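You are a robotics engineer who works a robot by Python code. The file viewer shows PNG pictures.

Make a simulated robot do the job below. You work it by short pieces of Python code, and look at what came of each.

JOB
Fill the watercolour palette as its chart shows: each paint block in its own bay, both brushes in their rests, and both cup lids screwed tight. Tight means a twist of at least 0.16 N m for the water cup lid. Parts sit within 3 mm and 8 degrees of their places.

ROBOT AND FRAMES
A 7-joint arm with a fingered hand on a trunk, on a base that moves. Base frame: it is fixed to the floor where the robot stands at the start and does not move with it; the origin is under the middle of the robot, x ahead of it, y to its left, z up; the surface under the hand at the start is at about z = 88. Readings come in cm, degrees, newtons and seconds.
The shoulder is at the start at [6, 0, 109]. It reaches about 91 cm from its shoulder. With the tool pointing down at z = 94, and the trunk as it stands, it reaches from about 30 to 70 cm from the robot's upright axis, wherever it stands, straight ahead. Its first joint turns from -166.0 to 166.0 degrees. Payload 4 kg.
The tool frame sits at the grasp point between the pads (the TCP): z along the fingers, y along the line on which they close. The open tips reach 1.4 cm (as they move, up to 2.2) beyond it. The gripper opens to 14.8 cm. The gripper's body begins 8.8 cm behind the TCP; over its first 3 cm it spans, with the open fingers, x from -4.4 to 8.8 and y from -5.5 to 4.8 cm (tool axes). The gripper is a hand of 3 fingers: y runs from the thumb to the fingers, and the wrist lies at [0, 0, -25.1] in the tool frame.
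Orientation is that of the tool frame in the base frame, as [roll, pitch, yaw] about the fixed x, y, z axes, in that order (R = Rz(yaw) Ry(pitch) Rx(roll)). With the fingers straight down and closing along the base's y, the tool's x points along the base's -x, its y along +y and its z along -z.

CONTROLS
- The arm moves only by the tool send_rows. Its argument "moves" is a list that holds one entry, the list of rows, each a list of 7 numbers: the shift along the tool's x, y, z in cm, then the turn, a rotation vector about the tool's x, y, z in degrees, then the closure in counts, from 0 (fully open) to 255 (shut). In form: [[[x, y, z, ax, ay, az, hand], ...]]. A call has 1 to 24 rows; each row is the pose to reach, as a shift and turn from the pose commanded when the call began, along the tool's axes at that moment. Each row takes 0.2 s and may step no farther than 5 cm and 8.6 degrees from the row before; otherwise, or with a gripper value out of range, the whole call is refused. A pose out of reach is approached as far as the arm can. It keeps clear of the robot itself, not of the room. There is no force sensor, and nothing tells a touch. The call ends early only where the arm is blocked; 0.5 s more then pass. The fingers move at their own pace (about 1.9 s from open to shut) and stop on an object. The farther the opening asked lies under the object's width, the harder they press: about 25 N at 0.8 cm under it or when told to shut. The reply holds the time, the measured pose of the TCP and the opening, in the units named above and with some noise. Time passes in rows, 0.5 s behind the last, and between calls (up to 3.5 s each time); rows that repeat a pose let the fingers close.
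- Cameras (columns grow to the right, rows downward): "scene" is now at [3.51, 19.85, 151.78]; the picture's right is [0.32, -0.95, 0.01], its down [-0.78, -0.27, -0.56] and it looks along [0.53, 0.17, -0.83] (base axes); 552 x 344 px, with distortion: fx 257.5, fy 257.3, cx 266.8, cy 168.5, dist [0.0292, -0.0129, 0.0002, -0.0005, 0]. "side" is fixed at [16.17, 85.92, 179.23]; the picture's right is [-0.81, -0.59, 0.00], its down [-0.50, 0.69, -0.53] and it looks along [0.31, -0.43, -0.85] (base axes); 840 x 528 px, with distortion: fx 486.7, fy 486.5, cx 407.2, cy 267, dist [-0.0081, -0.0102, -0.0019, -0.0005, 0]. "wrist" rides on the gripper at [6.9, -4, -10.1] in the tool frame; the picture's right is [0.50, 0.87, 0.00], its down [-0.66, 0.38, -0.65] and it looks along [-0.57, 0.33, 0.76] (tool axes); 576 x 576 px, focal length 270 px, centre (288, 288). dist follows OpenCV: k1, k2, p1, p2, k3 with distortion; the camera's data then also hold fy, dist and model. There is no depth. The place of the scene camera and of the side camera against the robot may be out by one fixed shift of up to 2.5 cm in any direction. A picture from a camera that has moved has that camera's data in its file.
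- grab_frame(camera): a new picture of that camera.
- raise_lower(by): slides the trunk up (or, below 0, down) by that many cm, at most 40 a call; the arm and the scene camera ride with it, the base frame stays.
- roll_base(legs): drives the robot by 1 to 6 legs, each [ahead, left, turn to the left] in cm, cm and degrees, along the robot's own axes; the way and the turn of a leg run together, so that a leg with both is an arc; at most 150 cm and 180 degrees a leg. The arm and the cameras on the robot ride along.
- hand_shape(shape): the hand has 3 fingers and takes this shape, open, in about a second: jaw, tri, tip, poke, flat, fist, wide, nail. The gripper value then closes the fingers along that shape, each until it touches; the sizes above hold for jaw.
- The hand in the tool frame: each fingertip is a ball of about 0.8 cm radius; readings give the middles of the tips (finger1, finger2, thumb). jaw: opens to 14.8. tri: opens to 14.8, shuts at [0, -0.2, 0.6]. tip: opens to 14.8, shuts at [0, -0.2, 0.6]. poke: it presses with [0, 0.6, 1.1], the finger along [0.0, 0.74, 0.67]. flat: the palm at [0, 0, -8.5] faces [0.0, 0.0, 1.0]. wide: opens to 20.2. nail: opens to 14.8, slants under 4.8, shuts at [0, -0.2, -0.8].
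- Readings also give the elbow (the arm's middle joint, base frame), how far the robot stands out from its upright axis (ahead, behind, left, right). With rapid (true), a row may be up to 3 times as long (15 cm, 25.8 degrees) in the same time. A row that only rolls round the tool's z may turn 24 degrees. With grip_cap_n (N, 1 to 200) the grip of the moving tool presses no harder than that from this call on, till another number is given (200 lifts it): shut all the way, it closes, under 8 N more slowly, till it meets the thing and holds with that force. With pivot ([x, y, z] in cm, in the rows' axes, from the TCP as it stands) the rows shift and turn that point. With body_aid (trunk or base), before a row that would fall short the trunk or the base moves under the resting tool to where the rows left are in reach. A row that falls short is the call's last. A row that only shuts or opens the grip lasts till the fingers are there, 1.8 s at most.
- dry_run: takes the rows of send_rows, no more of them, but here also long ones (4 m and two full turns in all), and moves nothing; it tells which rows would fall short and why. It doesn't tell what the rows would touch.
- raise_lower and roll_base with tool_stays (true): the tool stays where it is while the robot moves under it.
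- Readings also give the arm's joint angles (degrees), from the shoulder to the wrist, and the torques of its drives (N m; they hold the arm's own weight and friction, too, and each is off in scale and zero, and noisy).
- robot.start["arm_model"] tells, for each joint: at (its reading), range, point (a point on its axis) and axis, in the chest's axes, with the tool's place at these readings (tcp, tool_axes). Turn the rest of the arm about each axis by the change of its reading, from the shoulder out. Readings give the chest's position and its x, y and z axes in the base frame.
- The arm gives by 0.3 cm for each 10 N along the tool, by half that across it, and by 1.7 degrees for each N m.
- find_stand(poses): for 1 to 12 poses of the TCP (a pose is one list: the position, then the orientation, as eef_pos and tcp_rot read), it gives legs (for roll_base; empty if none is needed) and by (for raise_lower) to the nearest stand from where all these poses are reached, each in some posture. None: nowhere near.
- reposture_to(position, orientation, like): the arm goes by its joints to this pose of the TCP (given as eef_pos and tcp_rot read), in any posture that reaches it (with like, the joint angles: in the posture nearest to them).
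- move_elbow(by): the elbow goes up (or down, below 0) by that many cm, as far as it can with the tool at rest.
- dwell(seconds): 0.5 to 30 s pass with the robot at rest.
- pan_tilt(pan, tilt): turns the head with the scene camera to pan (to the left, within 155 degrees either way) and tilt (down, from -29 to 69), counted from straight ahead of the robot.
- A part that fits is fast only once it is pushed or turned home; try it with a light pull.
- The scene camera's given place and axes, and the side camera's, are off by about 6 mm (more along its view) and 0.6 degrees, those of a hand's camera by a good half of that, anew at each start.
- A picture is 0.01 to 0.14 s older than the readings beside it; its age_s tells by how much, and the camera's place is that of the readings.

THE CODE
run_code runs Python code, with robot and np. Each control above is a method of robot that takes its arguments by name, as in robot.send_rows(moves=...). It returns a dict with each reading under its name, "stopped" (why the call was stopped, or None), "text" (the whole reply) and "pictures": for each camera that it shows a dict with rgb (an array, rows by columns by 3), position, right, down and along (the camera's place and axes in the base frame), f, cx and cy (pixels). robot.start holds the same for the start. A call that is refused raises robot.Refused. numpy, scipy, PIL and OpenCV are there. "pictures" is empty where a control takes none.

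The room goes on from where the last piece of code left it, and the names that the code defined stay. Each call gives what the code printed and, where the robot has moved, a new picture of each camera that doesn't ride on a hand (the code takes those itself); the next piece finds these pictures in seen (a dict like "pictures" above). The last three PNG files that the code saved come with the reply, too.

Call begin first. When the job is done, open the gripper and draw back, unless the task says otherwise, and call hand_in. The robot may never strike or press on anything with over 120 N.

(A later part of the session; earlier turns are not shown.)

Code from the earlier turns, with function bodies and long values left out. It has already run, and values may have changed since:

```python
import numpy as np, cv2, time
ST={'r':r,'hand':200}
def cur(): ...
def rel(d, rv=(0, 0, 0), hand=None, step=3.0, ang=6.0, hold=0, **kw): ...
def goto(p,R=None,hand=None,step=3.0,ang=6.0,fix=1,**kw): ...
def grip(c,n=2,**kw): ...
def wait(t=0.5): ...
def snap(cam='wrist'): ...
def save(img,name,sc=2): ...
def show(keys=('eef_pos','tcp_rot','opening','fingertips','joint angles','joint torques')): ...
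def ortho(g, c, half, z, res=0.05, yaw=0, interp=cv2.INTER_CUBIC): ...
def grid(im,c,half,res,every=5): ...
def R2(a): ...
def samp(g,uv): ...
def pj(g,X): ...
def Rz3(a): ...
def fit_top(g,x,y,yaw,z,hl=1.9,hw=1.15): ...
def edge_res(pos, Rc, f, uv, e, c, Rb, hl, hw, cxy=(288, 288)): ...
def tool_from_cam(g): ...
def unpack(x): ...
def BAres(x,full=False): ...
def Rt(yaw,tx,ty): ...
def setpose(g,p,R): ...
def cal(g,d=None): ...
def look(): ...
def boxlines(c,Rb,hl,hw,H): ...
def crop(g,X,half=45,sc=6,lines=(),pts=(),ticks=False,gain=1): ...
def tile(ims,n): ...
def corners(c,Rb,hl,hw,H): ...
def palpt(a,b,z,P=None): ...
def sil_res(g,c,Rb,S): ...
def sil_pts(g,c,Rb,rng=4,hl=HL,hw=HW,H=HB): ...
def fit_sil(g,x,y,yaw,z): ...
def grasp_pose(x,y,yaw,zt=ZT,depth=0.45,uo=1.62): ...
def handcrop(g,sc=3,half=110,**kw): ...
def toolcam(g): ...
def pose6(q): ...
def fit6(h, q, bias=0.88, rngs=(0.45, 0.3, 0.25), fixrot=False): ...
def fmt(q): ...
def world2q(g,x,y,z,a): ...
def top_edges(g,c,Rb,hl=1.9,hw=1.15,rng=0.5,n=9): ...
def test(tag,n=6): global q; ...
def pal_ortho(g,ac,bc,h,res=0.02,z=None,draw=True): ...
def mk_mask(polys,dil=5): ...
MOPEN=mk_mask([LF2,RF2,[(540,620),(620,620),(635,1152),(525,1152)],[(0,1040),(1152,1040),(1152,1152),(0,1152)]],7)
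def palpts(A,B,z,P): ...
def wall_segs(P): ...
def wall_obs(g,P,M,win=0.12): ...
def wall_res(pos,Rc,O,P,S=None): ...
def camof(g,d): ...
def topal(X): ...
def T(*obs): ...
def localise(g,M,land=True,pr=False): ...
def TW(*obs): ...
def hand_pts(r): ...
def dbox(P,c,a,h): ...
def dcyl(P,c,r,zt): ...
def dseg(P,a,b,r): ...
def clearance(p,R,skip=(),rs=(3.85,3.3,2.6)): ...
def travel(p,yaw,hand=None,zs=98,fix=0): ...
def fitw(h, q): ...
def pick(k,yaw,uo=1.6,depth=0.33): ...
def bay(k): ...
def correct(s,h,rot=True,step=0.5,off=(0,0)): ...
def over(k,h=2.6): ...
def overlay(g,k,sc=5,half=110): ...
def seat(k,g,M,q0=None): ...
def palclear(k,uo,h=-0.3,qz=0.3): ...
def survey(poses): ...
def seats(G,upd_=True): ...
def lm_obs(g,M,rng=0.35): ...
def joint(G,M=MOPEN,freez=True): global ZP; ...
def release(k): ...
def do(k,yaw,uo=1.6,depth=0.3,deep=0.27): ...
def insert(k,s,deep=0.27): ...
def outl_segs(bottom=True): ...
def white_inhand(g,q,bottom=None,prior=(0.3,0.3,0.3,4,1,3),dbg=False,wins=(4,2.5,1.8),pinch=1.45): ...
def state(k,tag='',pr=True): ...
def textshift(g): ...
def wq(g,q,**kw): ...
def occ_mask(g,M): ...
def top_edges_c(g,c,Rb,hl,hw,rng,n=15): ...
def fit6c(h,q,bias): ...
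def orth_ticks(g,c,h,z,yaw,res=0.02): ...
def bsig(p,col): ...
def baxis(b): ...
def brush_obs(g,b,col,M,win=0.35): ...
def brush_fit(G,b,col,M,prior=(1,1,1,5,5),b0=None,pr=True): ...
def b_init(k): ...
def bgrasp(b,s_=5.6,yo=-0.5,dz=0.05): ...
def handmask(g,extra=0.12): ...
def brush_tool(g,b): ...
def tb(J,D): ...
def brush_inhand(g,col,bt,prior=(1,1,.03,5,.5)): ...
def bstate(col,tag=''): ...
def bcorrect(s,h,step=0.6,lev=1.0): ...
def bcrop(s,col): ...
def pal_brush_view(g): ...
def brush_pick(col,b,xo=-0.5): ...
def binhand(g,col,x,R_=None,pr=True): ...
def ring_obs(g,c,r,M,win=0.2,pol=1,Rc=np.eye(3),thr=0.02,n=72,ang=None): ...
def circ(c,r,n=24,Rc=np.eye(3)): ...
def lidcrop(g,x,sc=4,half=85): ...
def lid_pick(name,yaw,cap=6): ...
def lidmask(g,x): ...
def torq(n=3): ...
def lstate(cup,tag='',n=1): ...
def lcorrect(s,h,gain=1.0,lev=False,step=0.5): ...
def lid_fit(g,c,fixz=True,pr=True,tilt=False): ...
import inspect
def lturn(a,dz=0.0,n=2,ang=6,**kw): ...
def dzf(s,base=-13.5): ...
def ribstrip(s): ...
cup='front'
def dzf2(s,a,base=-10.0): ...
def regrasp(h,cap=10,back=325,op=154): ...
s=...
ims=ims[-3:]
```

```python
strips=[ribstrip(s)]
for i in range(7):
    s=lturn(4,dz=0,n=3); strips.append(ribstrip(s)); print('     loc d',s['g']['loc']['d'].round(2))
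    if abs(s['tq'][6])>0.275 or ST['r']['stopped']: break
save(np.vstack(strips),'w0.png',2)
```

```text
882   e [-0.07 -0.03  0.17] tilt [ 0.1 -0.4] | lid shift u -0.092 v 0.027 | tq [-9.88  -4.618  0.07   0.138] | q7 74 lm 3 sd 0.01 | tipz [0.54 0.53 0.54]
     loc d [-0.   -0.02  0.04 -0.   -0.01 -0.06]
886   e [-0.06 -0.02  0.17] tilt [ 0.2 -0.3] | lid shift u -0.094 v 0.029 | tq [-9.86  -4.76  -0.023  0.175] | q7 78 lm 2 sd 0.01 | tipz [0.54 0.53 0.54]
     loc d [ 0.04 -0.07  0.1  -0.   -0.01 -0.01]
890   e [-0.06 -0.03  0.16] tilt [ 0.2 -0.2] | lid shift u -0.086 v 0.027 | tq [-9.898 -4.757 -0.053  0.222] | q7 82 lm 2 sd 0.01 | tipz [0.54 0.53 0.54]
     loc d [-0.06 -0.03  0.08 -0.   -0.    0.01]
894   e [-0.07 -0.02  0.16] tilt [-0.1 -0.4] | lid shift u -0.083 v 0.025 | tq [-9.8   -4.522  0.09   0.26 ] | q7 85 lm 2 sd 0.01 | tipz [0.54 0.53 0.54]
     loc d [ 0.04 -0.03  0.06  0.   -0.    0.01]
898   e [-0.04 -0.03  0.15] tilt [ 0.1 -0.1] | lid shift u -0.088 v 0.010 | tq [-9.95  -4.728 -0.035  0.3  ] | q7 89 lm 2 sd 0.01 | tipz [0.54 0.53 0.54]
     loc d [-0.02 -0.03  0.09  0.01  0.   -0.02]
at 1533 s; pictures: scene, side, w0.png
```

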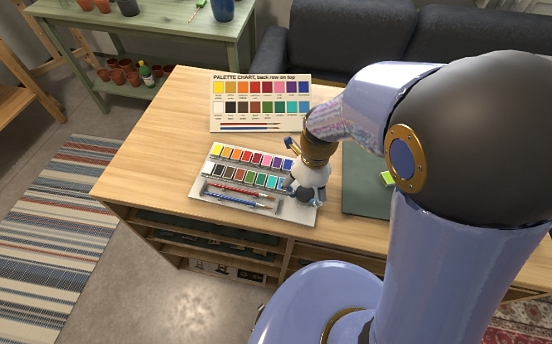

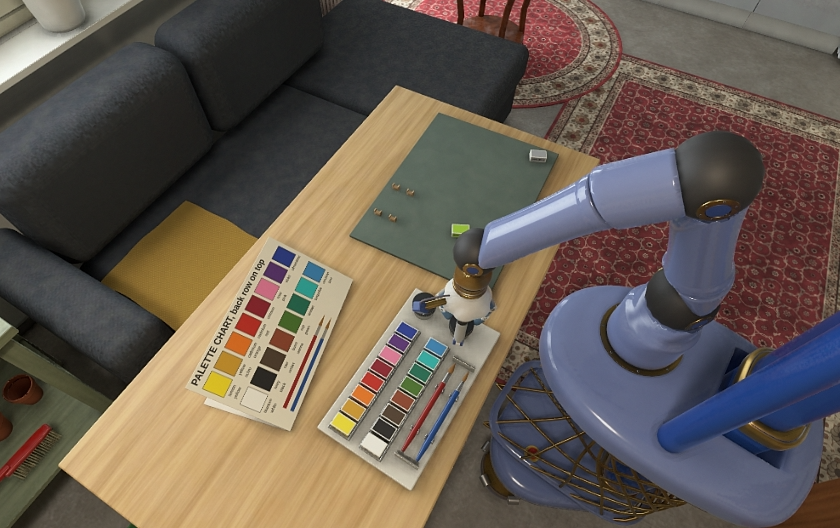

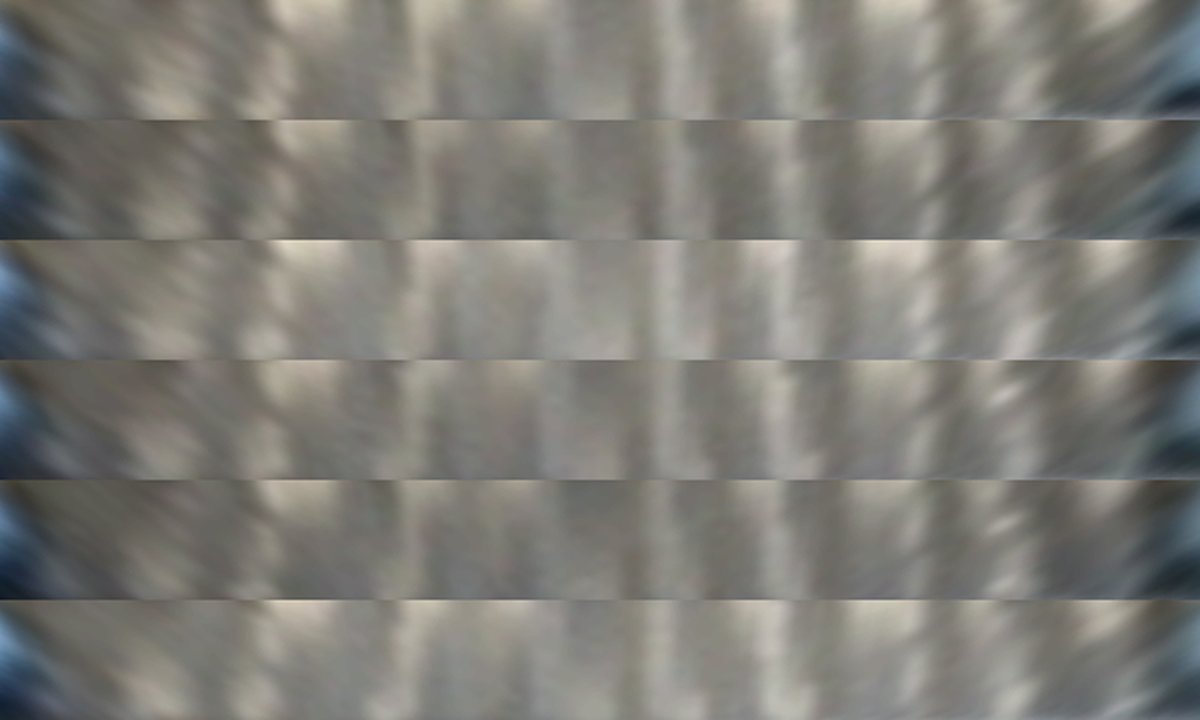

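```python
t1=torq(6); s=lstate(cup,'held',1); st=[ribstrip(s)]; grip(154,n=3); wait(0.5); t0=torq(6); print('held',t1.round(3),'\nfree',t0.round(3),'net',round(t1[6]-t0[6],3))
s=lstate(cup,'open',1); st.append(ribstrip(s)); wait(5); s=lstate(cup,'open',1); st.append(ribstrip(s))
save(np.vstack(st),'w0.png',2)
rel([0,0,-6],step=1.5); print(cur()[0],ST['yaw'],ST['r']['joint angles'])
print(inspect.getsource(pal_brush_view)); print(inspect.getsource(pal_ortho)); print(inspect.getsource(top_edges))
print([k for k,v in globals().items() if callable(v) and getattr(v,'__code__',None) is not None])
```

```text
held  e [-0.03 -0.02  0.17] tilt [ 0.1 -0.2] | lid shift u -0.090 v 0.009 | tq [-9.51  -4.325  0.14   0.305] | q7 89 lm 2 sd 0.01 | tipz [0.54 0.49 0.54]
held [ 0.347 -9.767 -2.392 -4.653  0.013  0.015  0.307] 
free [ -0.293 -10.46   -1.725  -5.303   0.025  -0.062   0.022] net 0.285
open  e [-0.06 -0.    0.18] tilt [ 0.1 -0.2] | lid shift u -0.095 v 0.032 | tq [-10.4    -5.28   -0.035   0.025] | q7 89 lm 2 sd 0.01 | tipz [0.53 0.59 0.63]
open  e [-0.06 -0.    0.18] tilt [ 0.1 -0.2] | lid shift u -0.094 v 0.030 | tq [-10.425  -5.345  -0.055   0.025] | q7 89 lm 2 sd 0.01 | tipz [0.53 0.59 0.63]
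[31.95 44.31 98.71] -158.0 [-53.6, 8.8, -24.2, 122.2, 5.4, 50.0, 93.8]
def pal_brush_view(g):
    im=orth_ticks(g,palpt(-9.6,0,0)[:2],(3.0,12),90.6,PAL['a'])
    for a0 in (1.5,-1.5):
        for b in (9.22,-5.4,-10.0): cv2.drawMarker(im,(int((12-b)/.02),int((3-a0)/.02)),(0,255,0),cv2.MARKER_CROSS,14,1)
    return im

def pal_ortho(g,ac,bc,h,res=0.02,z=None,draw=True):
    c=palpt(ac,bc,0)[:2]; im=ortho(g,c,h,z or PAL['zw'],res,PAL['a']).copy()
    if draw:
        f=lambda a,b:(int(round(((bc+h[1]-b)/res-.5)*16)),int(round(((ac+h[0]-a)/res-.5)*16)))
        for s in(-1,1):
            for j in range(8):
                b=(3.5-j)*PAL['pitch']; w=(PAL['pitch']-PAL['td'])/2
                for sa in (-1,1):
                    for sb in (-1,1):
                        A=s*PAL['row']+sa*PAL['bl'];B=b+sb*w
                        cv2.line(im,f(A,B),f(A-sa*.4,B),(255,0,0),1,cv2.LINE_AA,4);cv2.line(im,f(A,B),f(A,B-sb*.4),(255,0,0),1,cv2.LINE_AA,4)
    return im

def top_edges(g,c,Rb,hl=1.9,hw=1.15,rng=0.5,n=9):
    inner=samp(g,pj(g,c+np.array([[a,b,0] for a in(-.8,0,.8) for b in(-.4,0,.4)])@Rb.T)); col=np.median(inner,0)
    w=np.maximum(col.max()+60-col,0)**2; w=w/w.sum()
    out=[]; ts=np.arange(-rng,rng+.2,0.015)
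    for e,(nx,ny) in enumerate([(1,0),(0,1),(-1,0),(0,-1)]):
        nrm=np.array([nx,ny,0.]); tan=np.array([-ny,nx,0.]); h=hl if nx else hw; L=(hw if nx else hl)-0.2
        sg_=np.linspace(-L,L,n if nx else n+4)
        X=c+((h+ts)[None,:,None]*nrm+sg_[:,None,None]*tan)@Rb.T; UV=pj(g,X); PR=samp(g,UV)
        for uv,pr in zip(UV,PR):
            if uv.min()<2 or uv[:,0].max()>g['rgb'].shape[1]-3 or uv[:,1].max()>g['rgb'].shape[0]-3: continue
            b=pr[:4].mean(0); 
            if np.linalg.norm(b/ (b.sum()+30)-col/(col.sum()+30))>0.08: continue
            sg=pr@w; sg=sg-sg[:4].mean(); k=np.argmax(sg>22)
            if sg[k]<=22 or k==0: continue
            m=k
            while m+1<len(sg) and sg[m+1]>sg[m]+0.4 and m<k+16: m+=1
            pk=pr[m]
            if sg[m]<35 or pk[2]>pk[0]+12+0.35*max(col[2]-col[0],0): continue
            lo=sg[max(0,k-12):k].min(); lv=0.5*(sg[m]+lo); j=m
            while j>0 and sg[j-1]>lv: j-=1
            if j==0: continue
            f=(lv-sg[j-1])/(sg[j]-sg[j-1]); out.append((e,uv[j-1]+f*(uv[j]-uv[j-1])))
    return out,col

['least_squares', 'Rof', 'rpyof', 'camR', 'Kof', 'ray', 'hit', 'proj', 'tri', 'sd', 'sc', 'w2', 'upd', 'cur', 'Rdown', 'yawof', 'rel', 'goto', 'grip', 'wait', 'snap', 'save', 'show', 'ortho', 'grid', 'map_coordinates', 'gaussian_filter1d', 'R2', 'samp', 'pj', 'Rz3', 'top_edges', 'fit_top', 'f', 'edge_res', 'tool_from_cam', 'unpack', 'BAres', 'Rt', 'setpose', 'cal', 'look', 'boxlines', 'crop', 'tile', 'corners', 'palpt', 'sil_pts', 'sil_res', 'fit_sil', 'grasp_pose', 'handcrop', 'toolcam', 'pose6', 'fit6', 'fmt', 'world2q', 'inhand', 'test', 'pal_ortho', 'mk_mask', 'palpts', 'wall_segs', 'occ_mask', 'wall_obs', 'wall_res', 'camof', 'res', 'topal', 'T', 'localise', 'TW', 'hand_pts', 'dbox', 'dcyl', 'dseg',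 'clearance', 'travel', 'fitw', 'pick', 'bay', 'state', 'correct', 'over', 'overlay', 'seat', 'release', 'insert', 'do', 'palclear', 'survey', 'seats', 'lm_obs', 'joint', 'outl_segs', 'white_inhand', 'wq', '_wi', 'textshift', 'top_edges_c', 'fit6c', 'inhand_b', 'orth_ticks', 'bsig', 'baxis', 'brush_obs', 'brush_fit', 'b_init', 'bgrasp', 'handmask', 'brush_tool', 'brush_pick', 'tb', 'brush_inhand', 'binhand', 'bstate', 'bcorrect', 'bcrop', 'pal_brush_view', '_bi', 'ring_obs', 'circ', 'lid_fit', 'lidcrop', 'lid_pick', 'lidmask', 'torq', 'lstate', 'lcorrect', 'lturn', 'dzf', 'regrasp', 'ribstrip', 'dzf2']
at 1552 s; pictures: scene, side, w0.png
```

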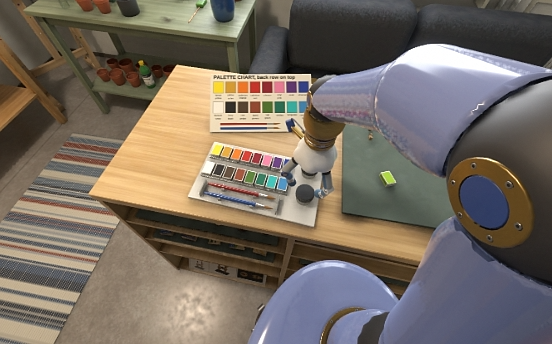

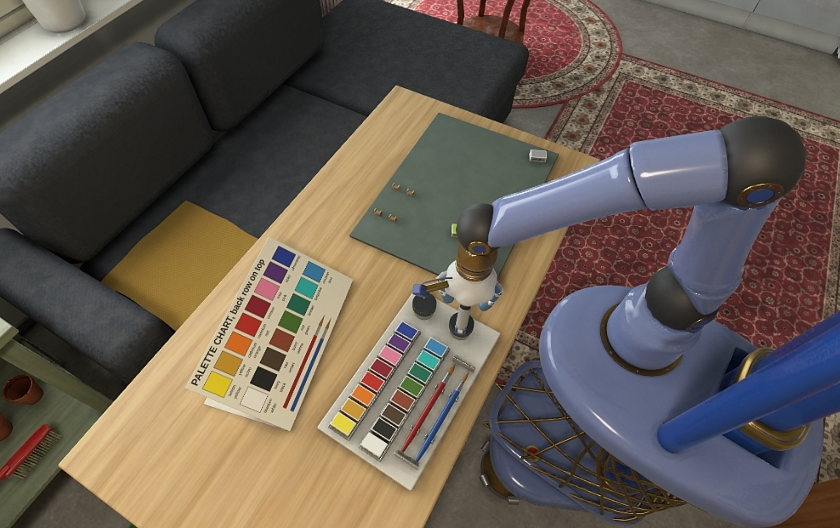

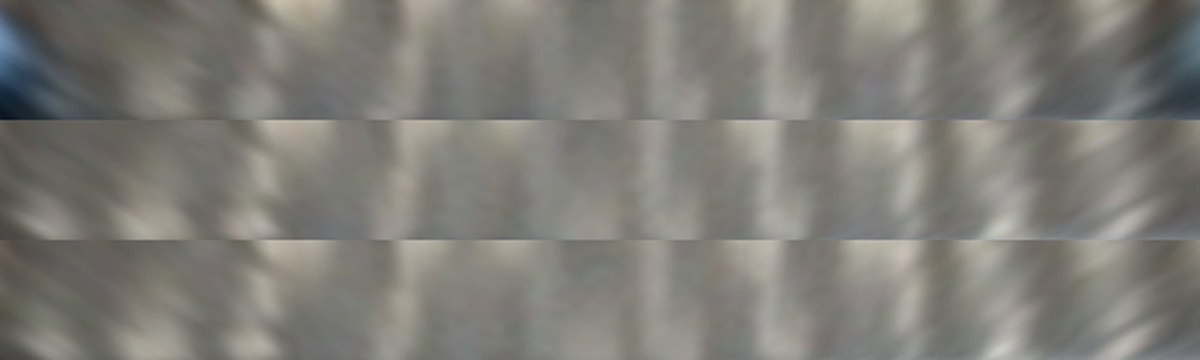

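```python
travel((32,48,100),-26,hand=152,zs=100)
travel((33,62,98),-26,hand=152,zs=100)
g=look(); localise(g,MOPEN,pr=True)
save(g['rgb'],'w1.png',2); save(pal_brush_view(g),'w0.png',1); save(pal_ortho(g,0,0,(7,13),z=91.12),'w2.png',1)
```

```text
  loc [ 0.013  0.038 -0.065  0.02   0.129  0.017] 10 14 [0.014 0.011 0.014]
at 1560 s; pictures: scene, side, w1.png, w0.png, w2.png
```

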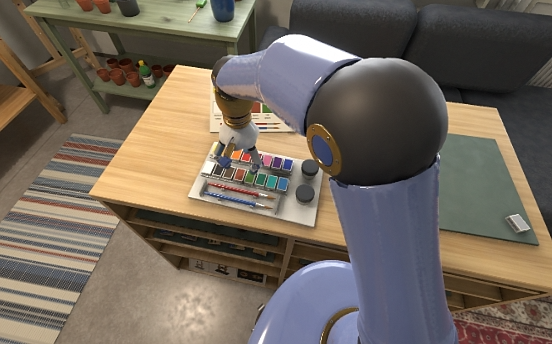

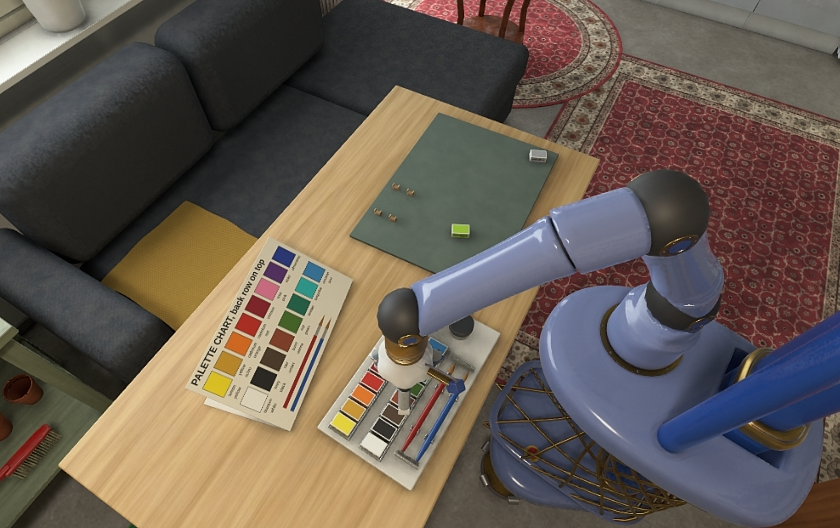

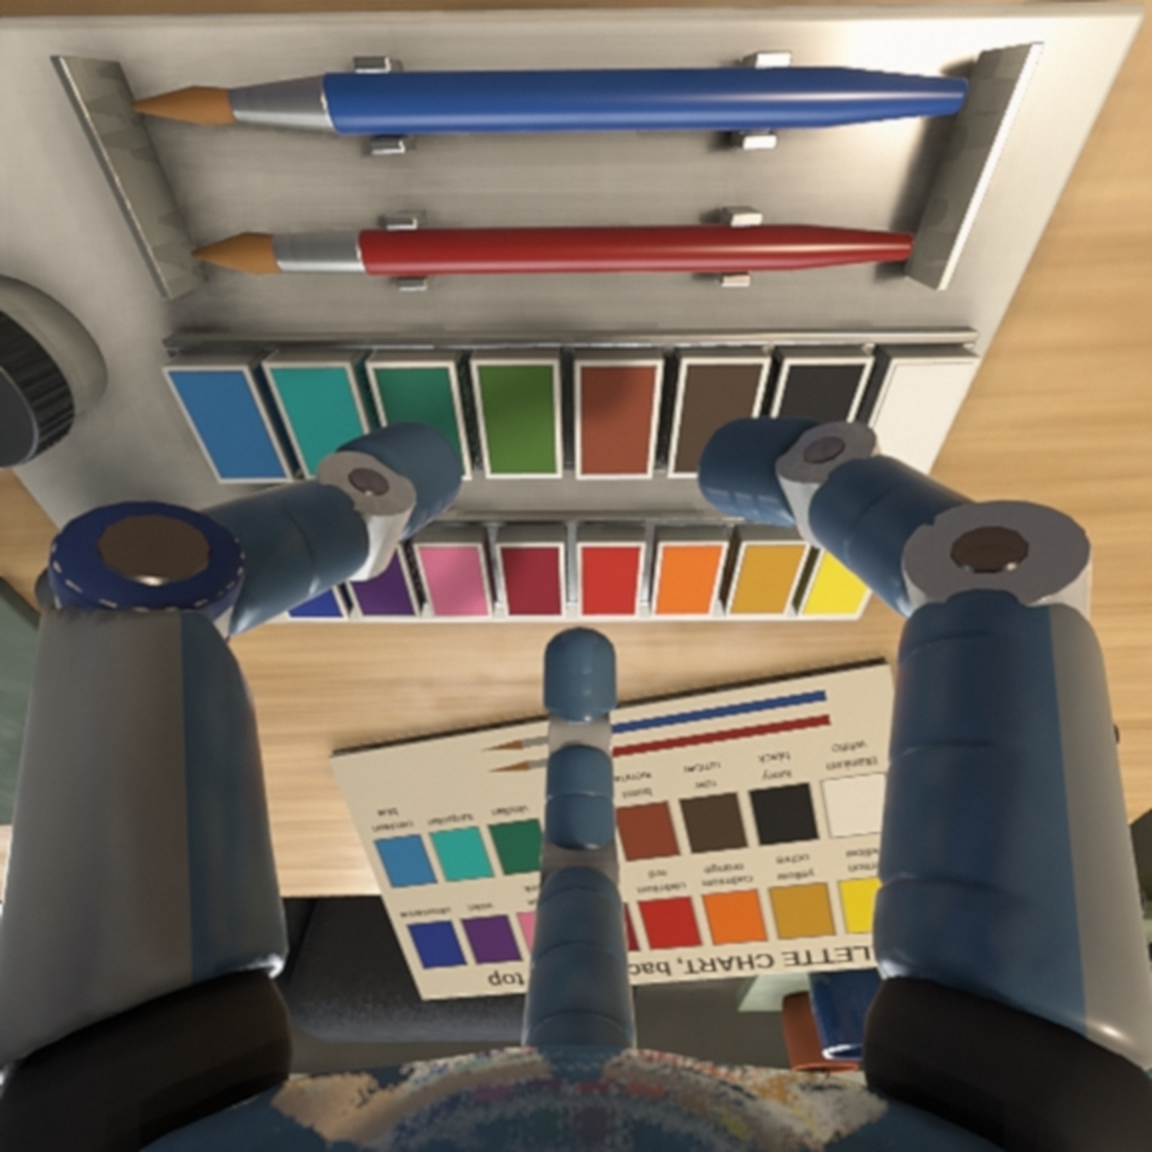

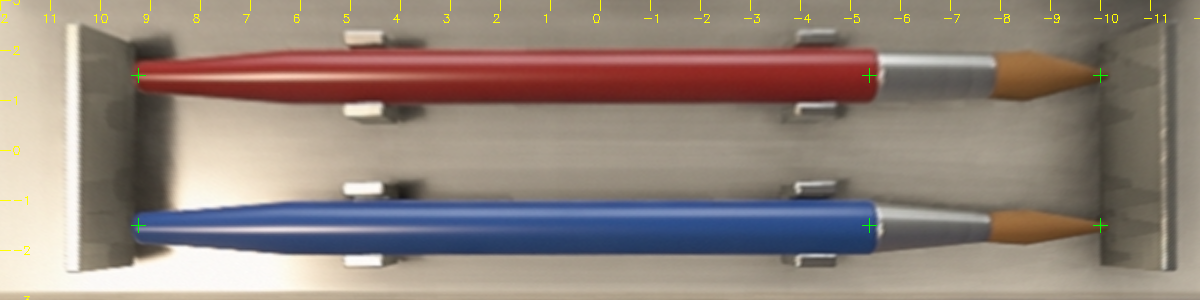

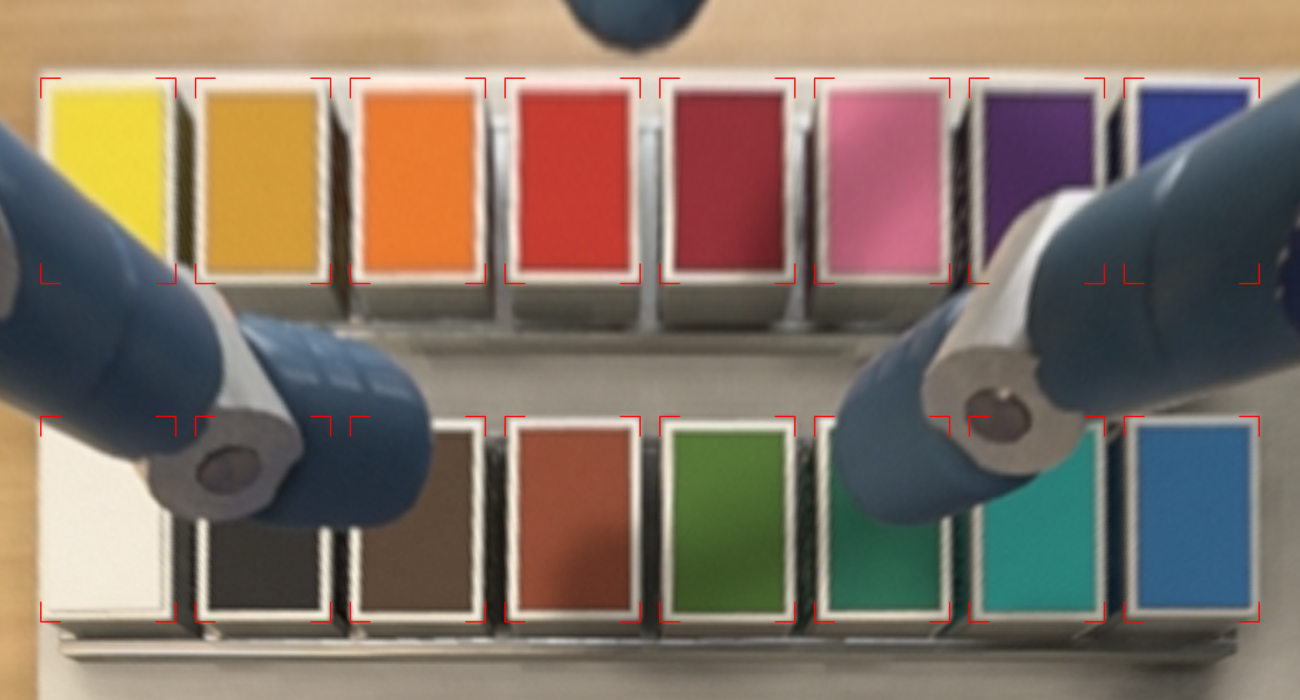

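```python
tip=palpt(-8.1,-7.5,90.6); print(tip)
travel((tip[0]+1.0,tip[1]+3.5,97.5),64,hand=152,zs=98)
g=look(); localise(g,MOPEN,pr=True); ims=[crop(g,palpt(-9.6,-7.5,90.6),110,4)]
save(g['rgb'],'w1.png',2)
travel((tip[0]-3.5,tip[1]-1,98),154-360,hand=152,zs=98)
g=look(); localise(g,MOPEN,pr=True); ims.append(crop(g,palpt(-9.6,-7.5,90.6),110,4))
save(g['rgb'],'w2.png',2)
save(np.hstack(ims),'w0.png',1); print(ST['r']['joint angles'])
```

```text
[28.67  53.903 90.6  ]
  loc [ 0.052 -0.017 -0.025  0.005  0.01   0.004] 13 8 [0.011 0.011 0.016]
  loc [ 0.012  0.039 -0.012 -0.021 -0.01  -0.038] 3 6 [0.012 0.012 0.02 ]
[-75.8, 10.4, -29.5, 122.4, 7.9, 48.7, 157.3]
at 1575 s; pictures: scene, side, w1.png, w2.png, w0.png
```

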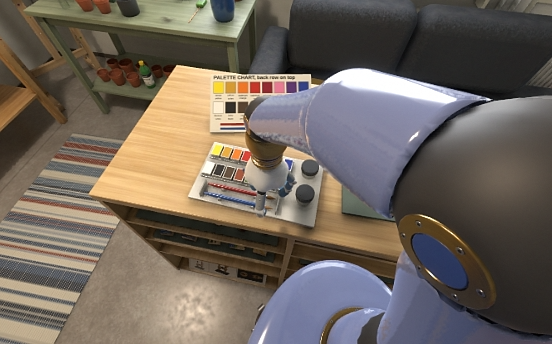

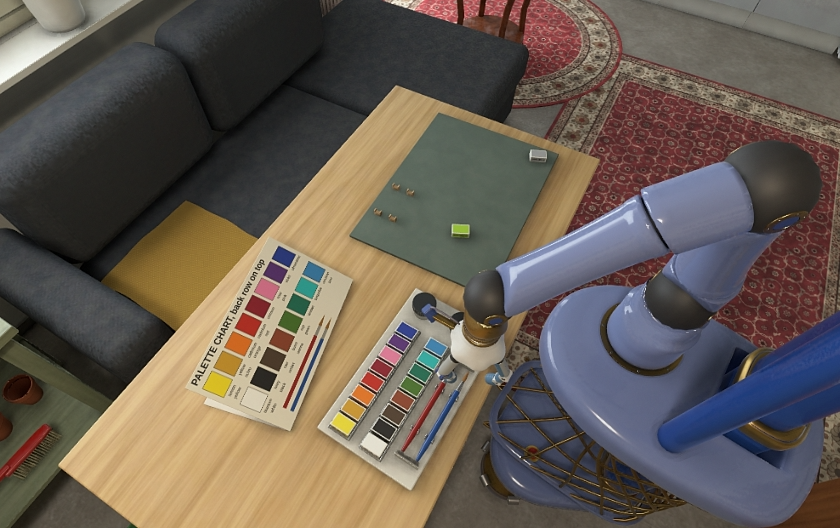

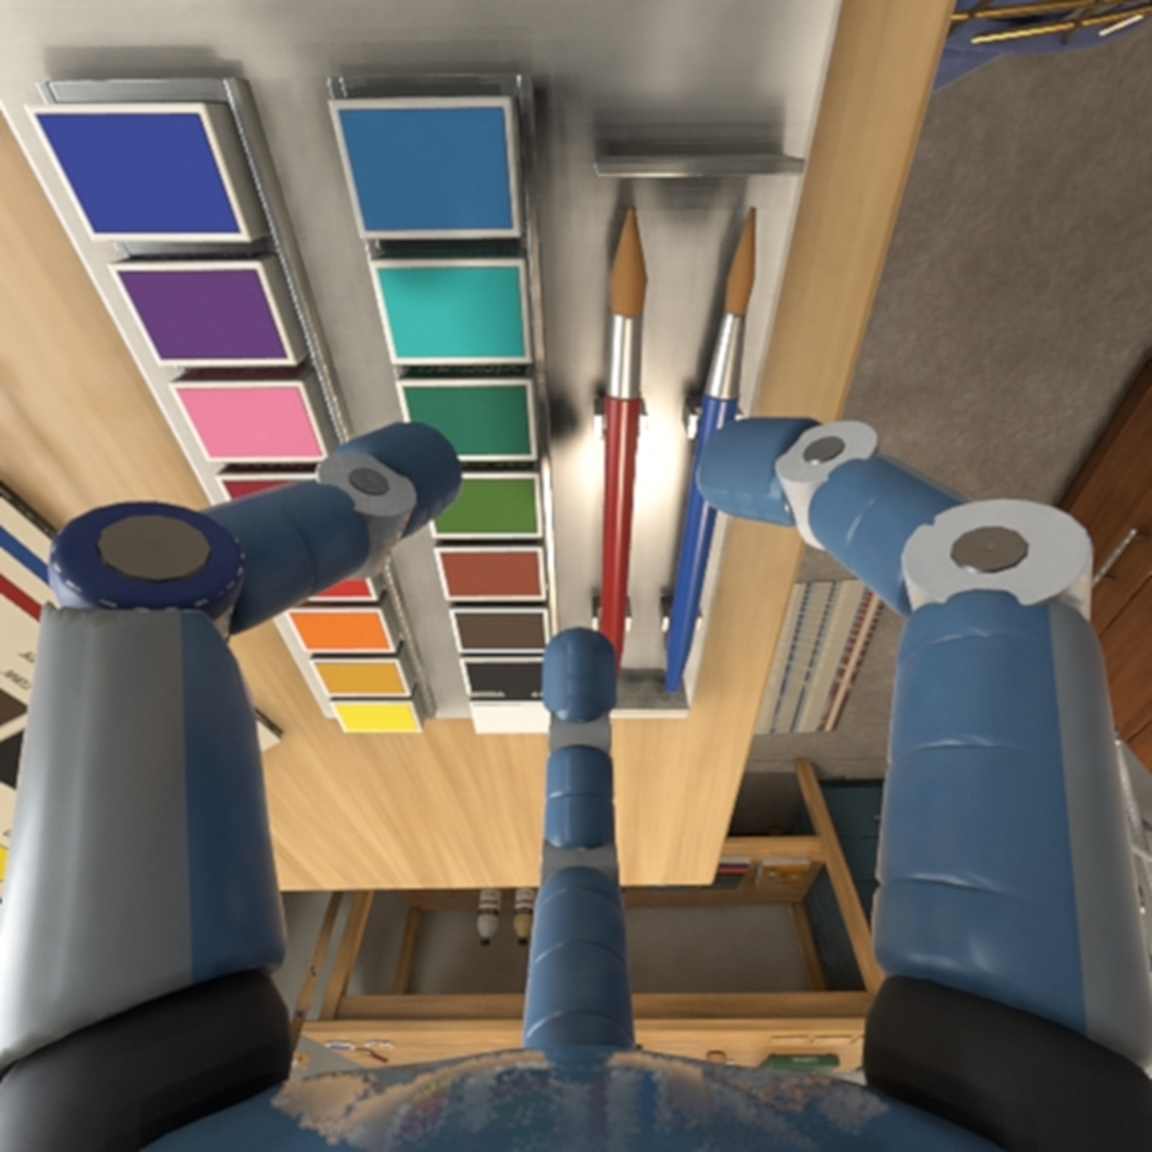

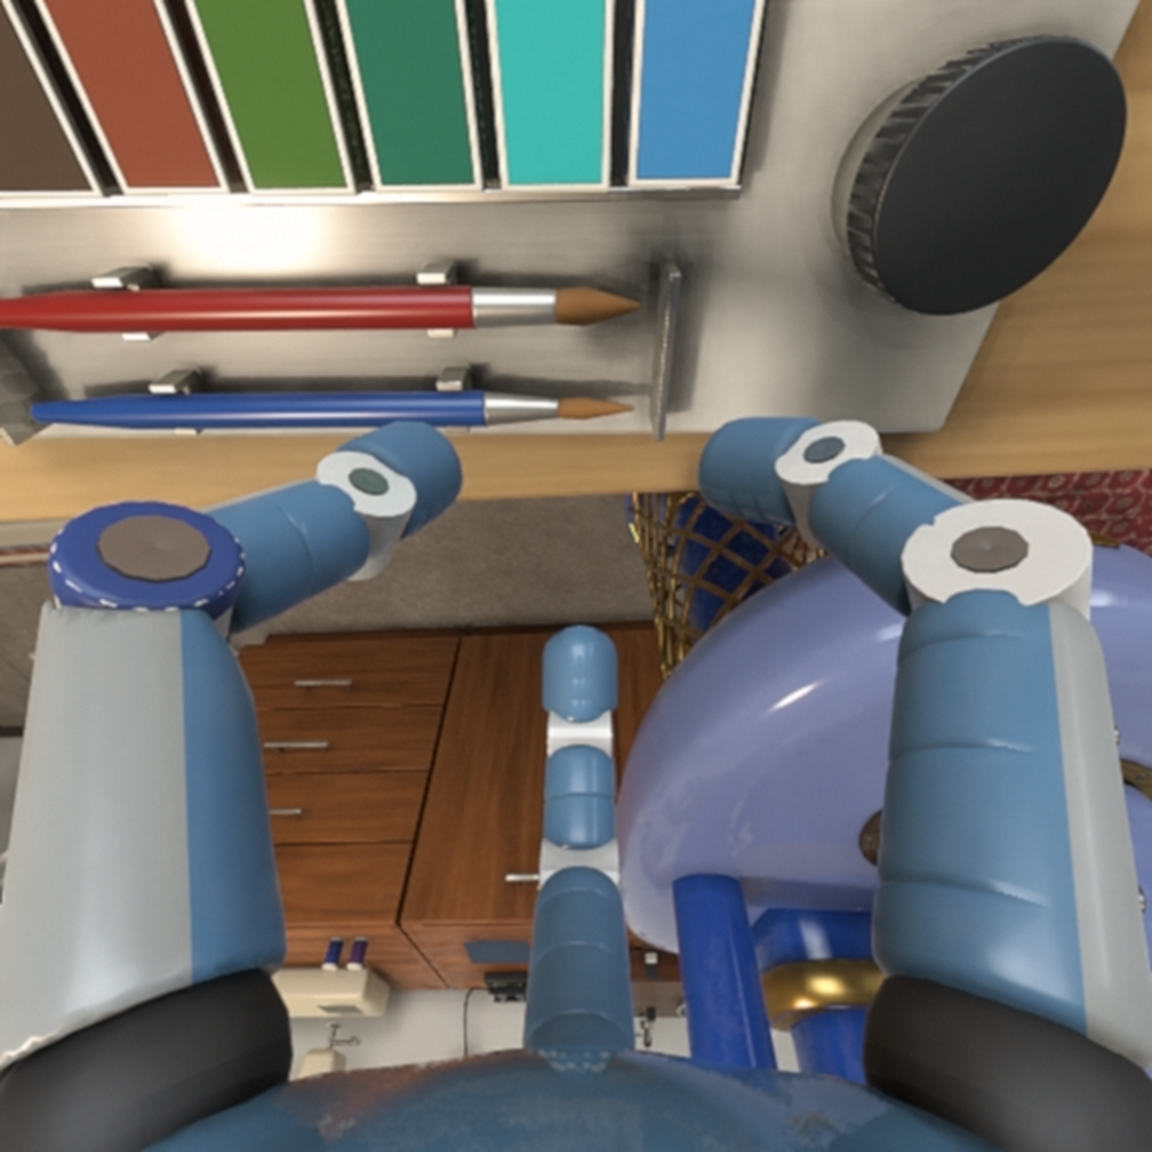

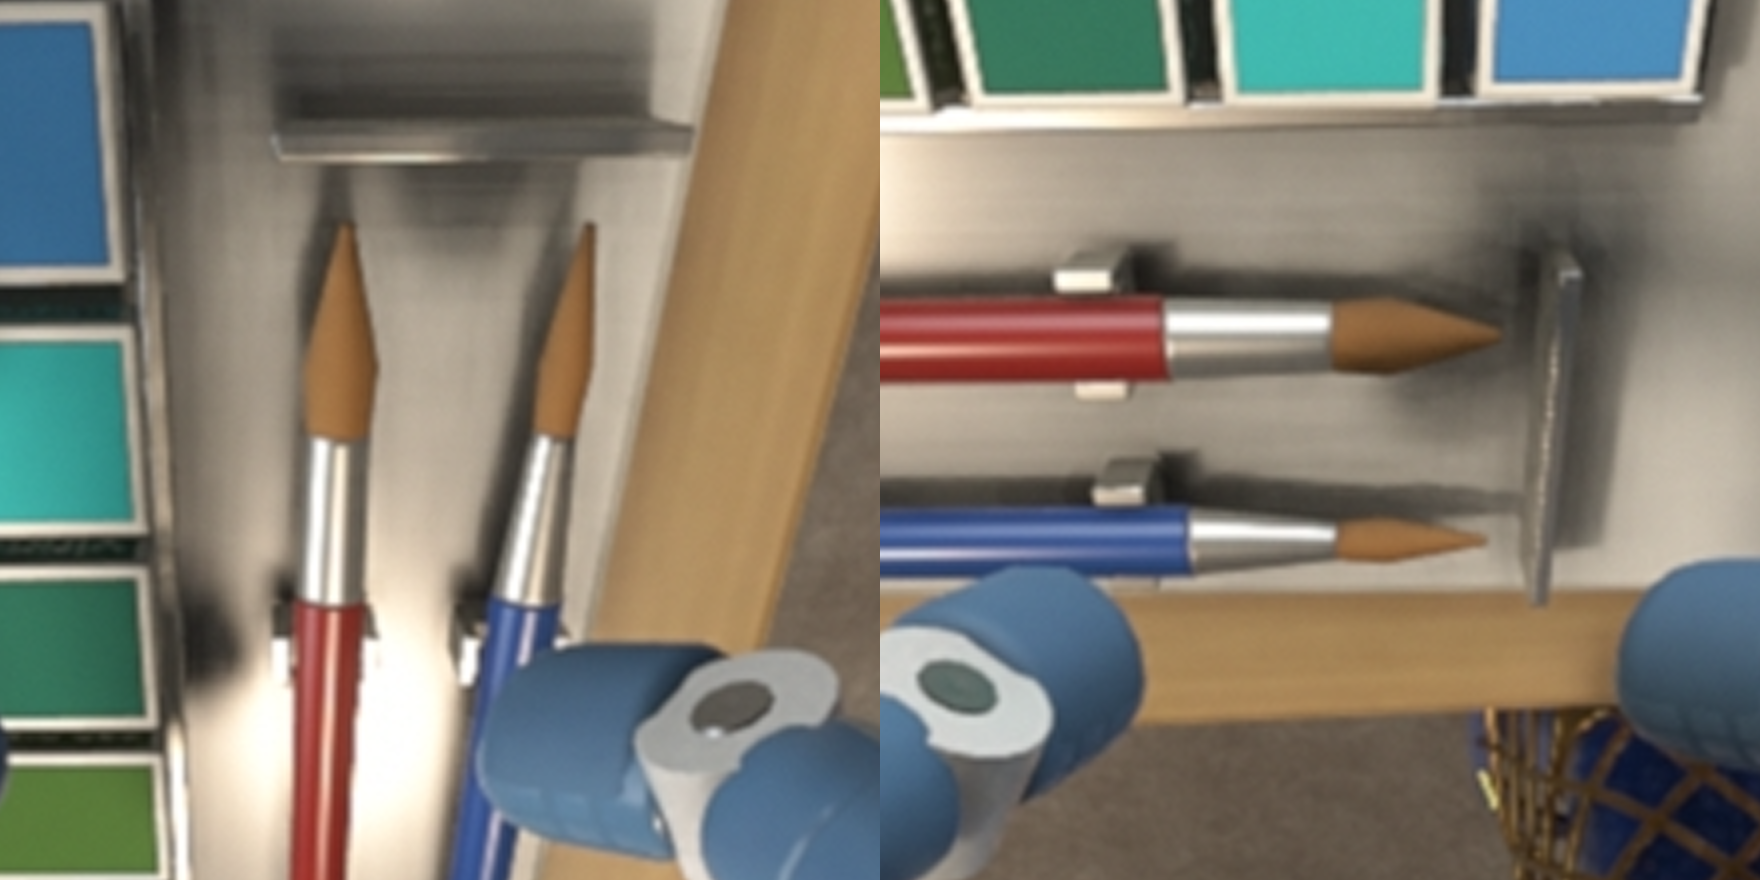

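```python
travel((28,48,110),-120,hand=152,zs=106)
travel((36,25,115),-40,hand=0,zs=110)
wait(2); show(('opening',))
a=snap('scene'); b=snap('side')
save(np.hstack([crop(a,palpt(0,-3,91)+[4,0,0],90,5),crop(b,palpt(0,-3,91)+[5,0,0],150,3)]),'w0.png',1); print(cur()[0])
```

```text
{'opening': 14.8}
[ 36.02  24.97 115.13]
at 1585 s; pictures: scene, side, w0.png
```

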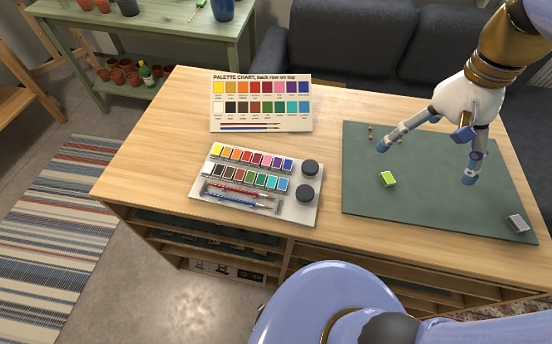

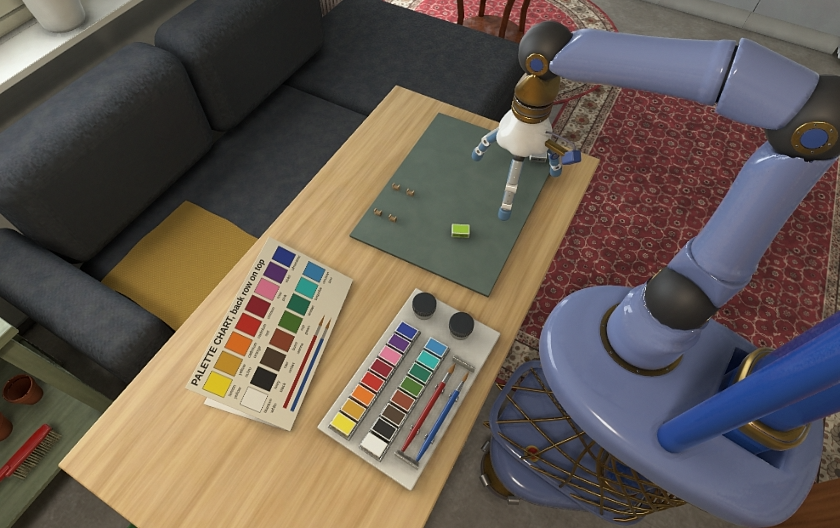

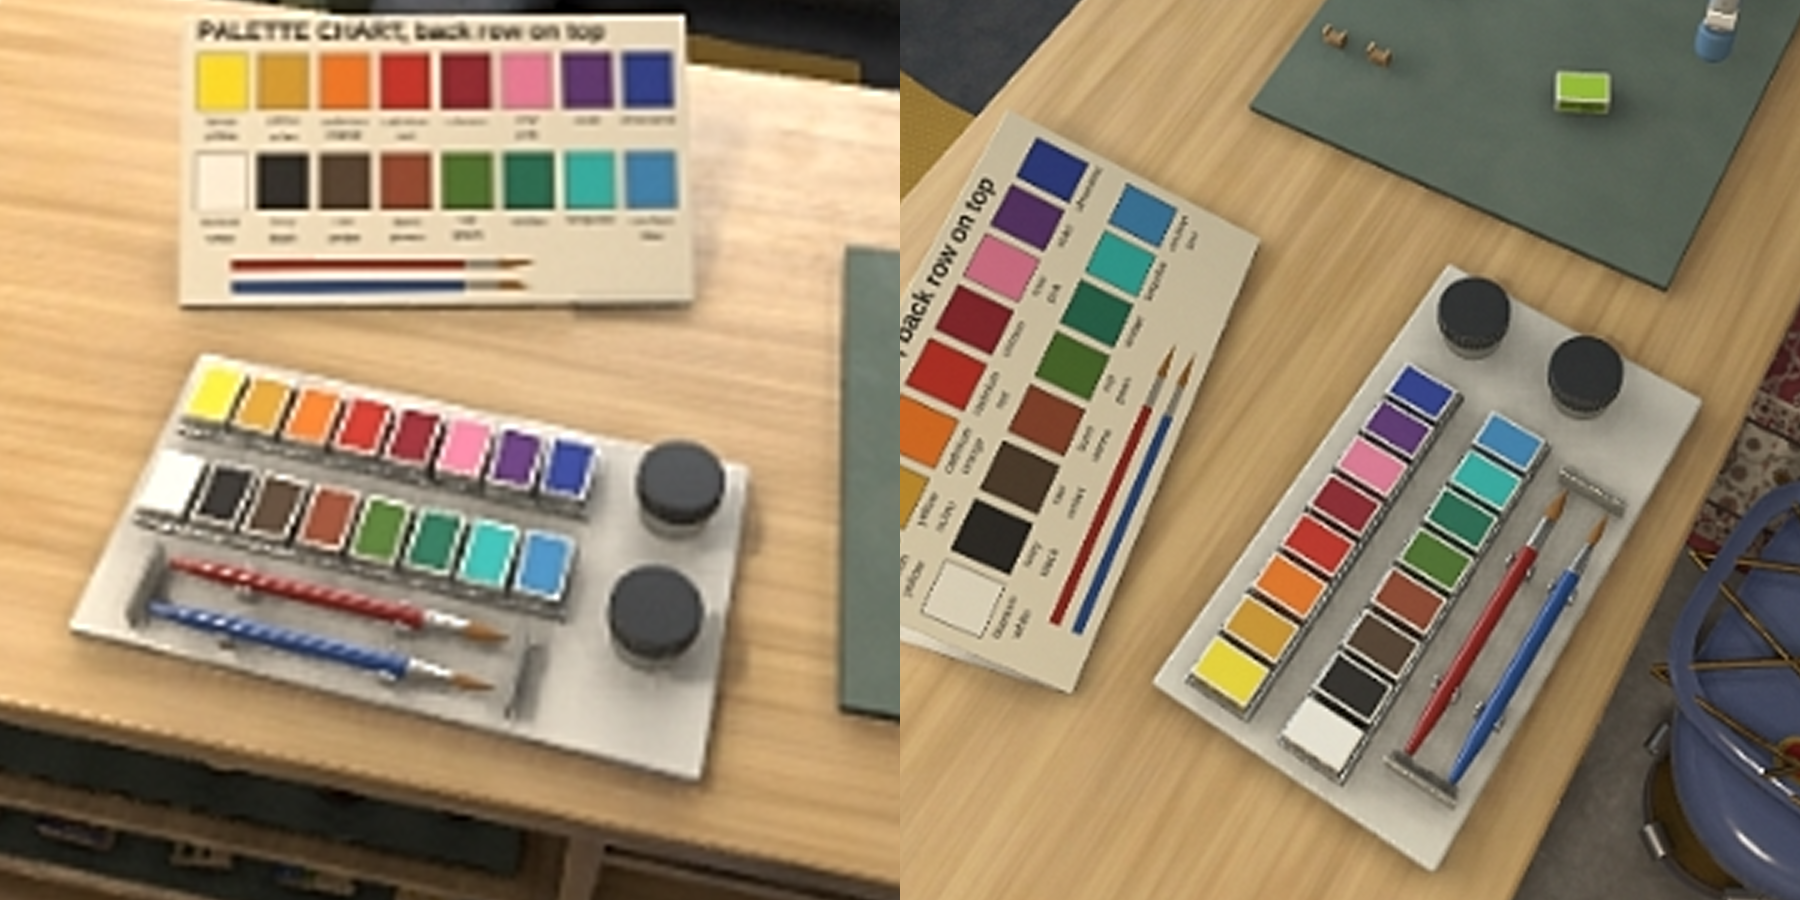

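Request:
hand_in()

```text
Handed in.
```

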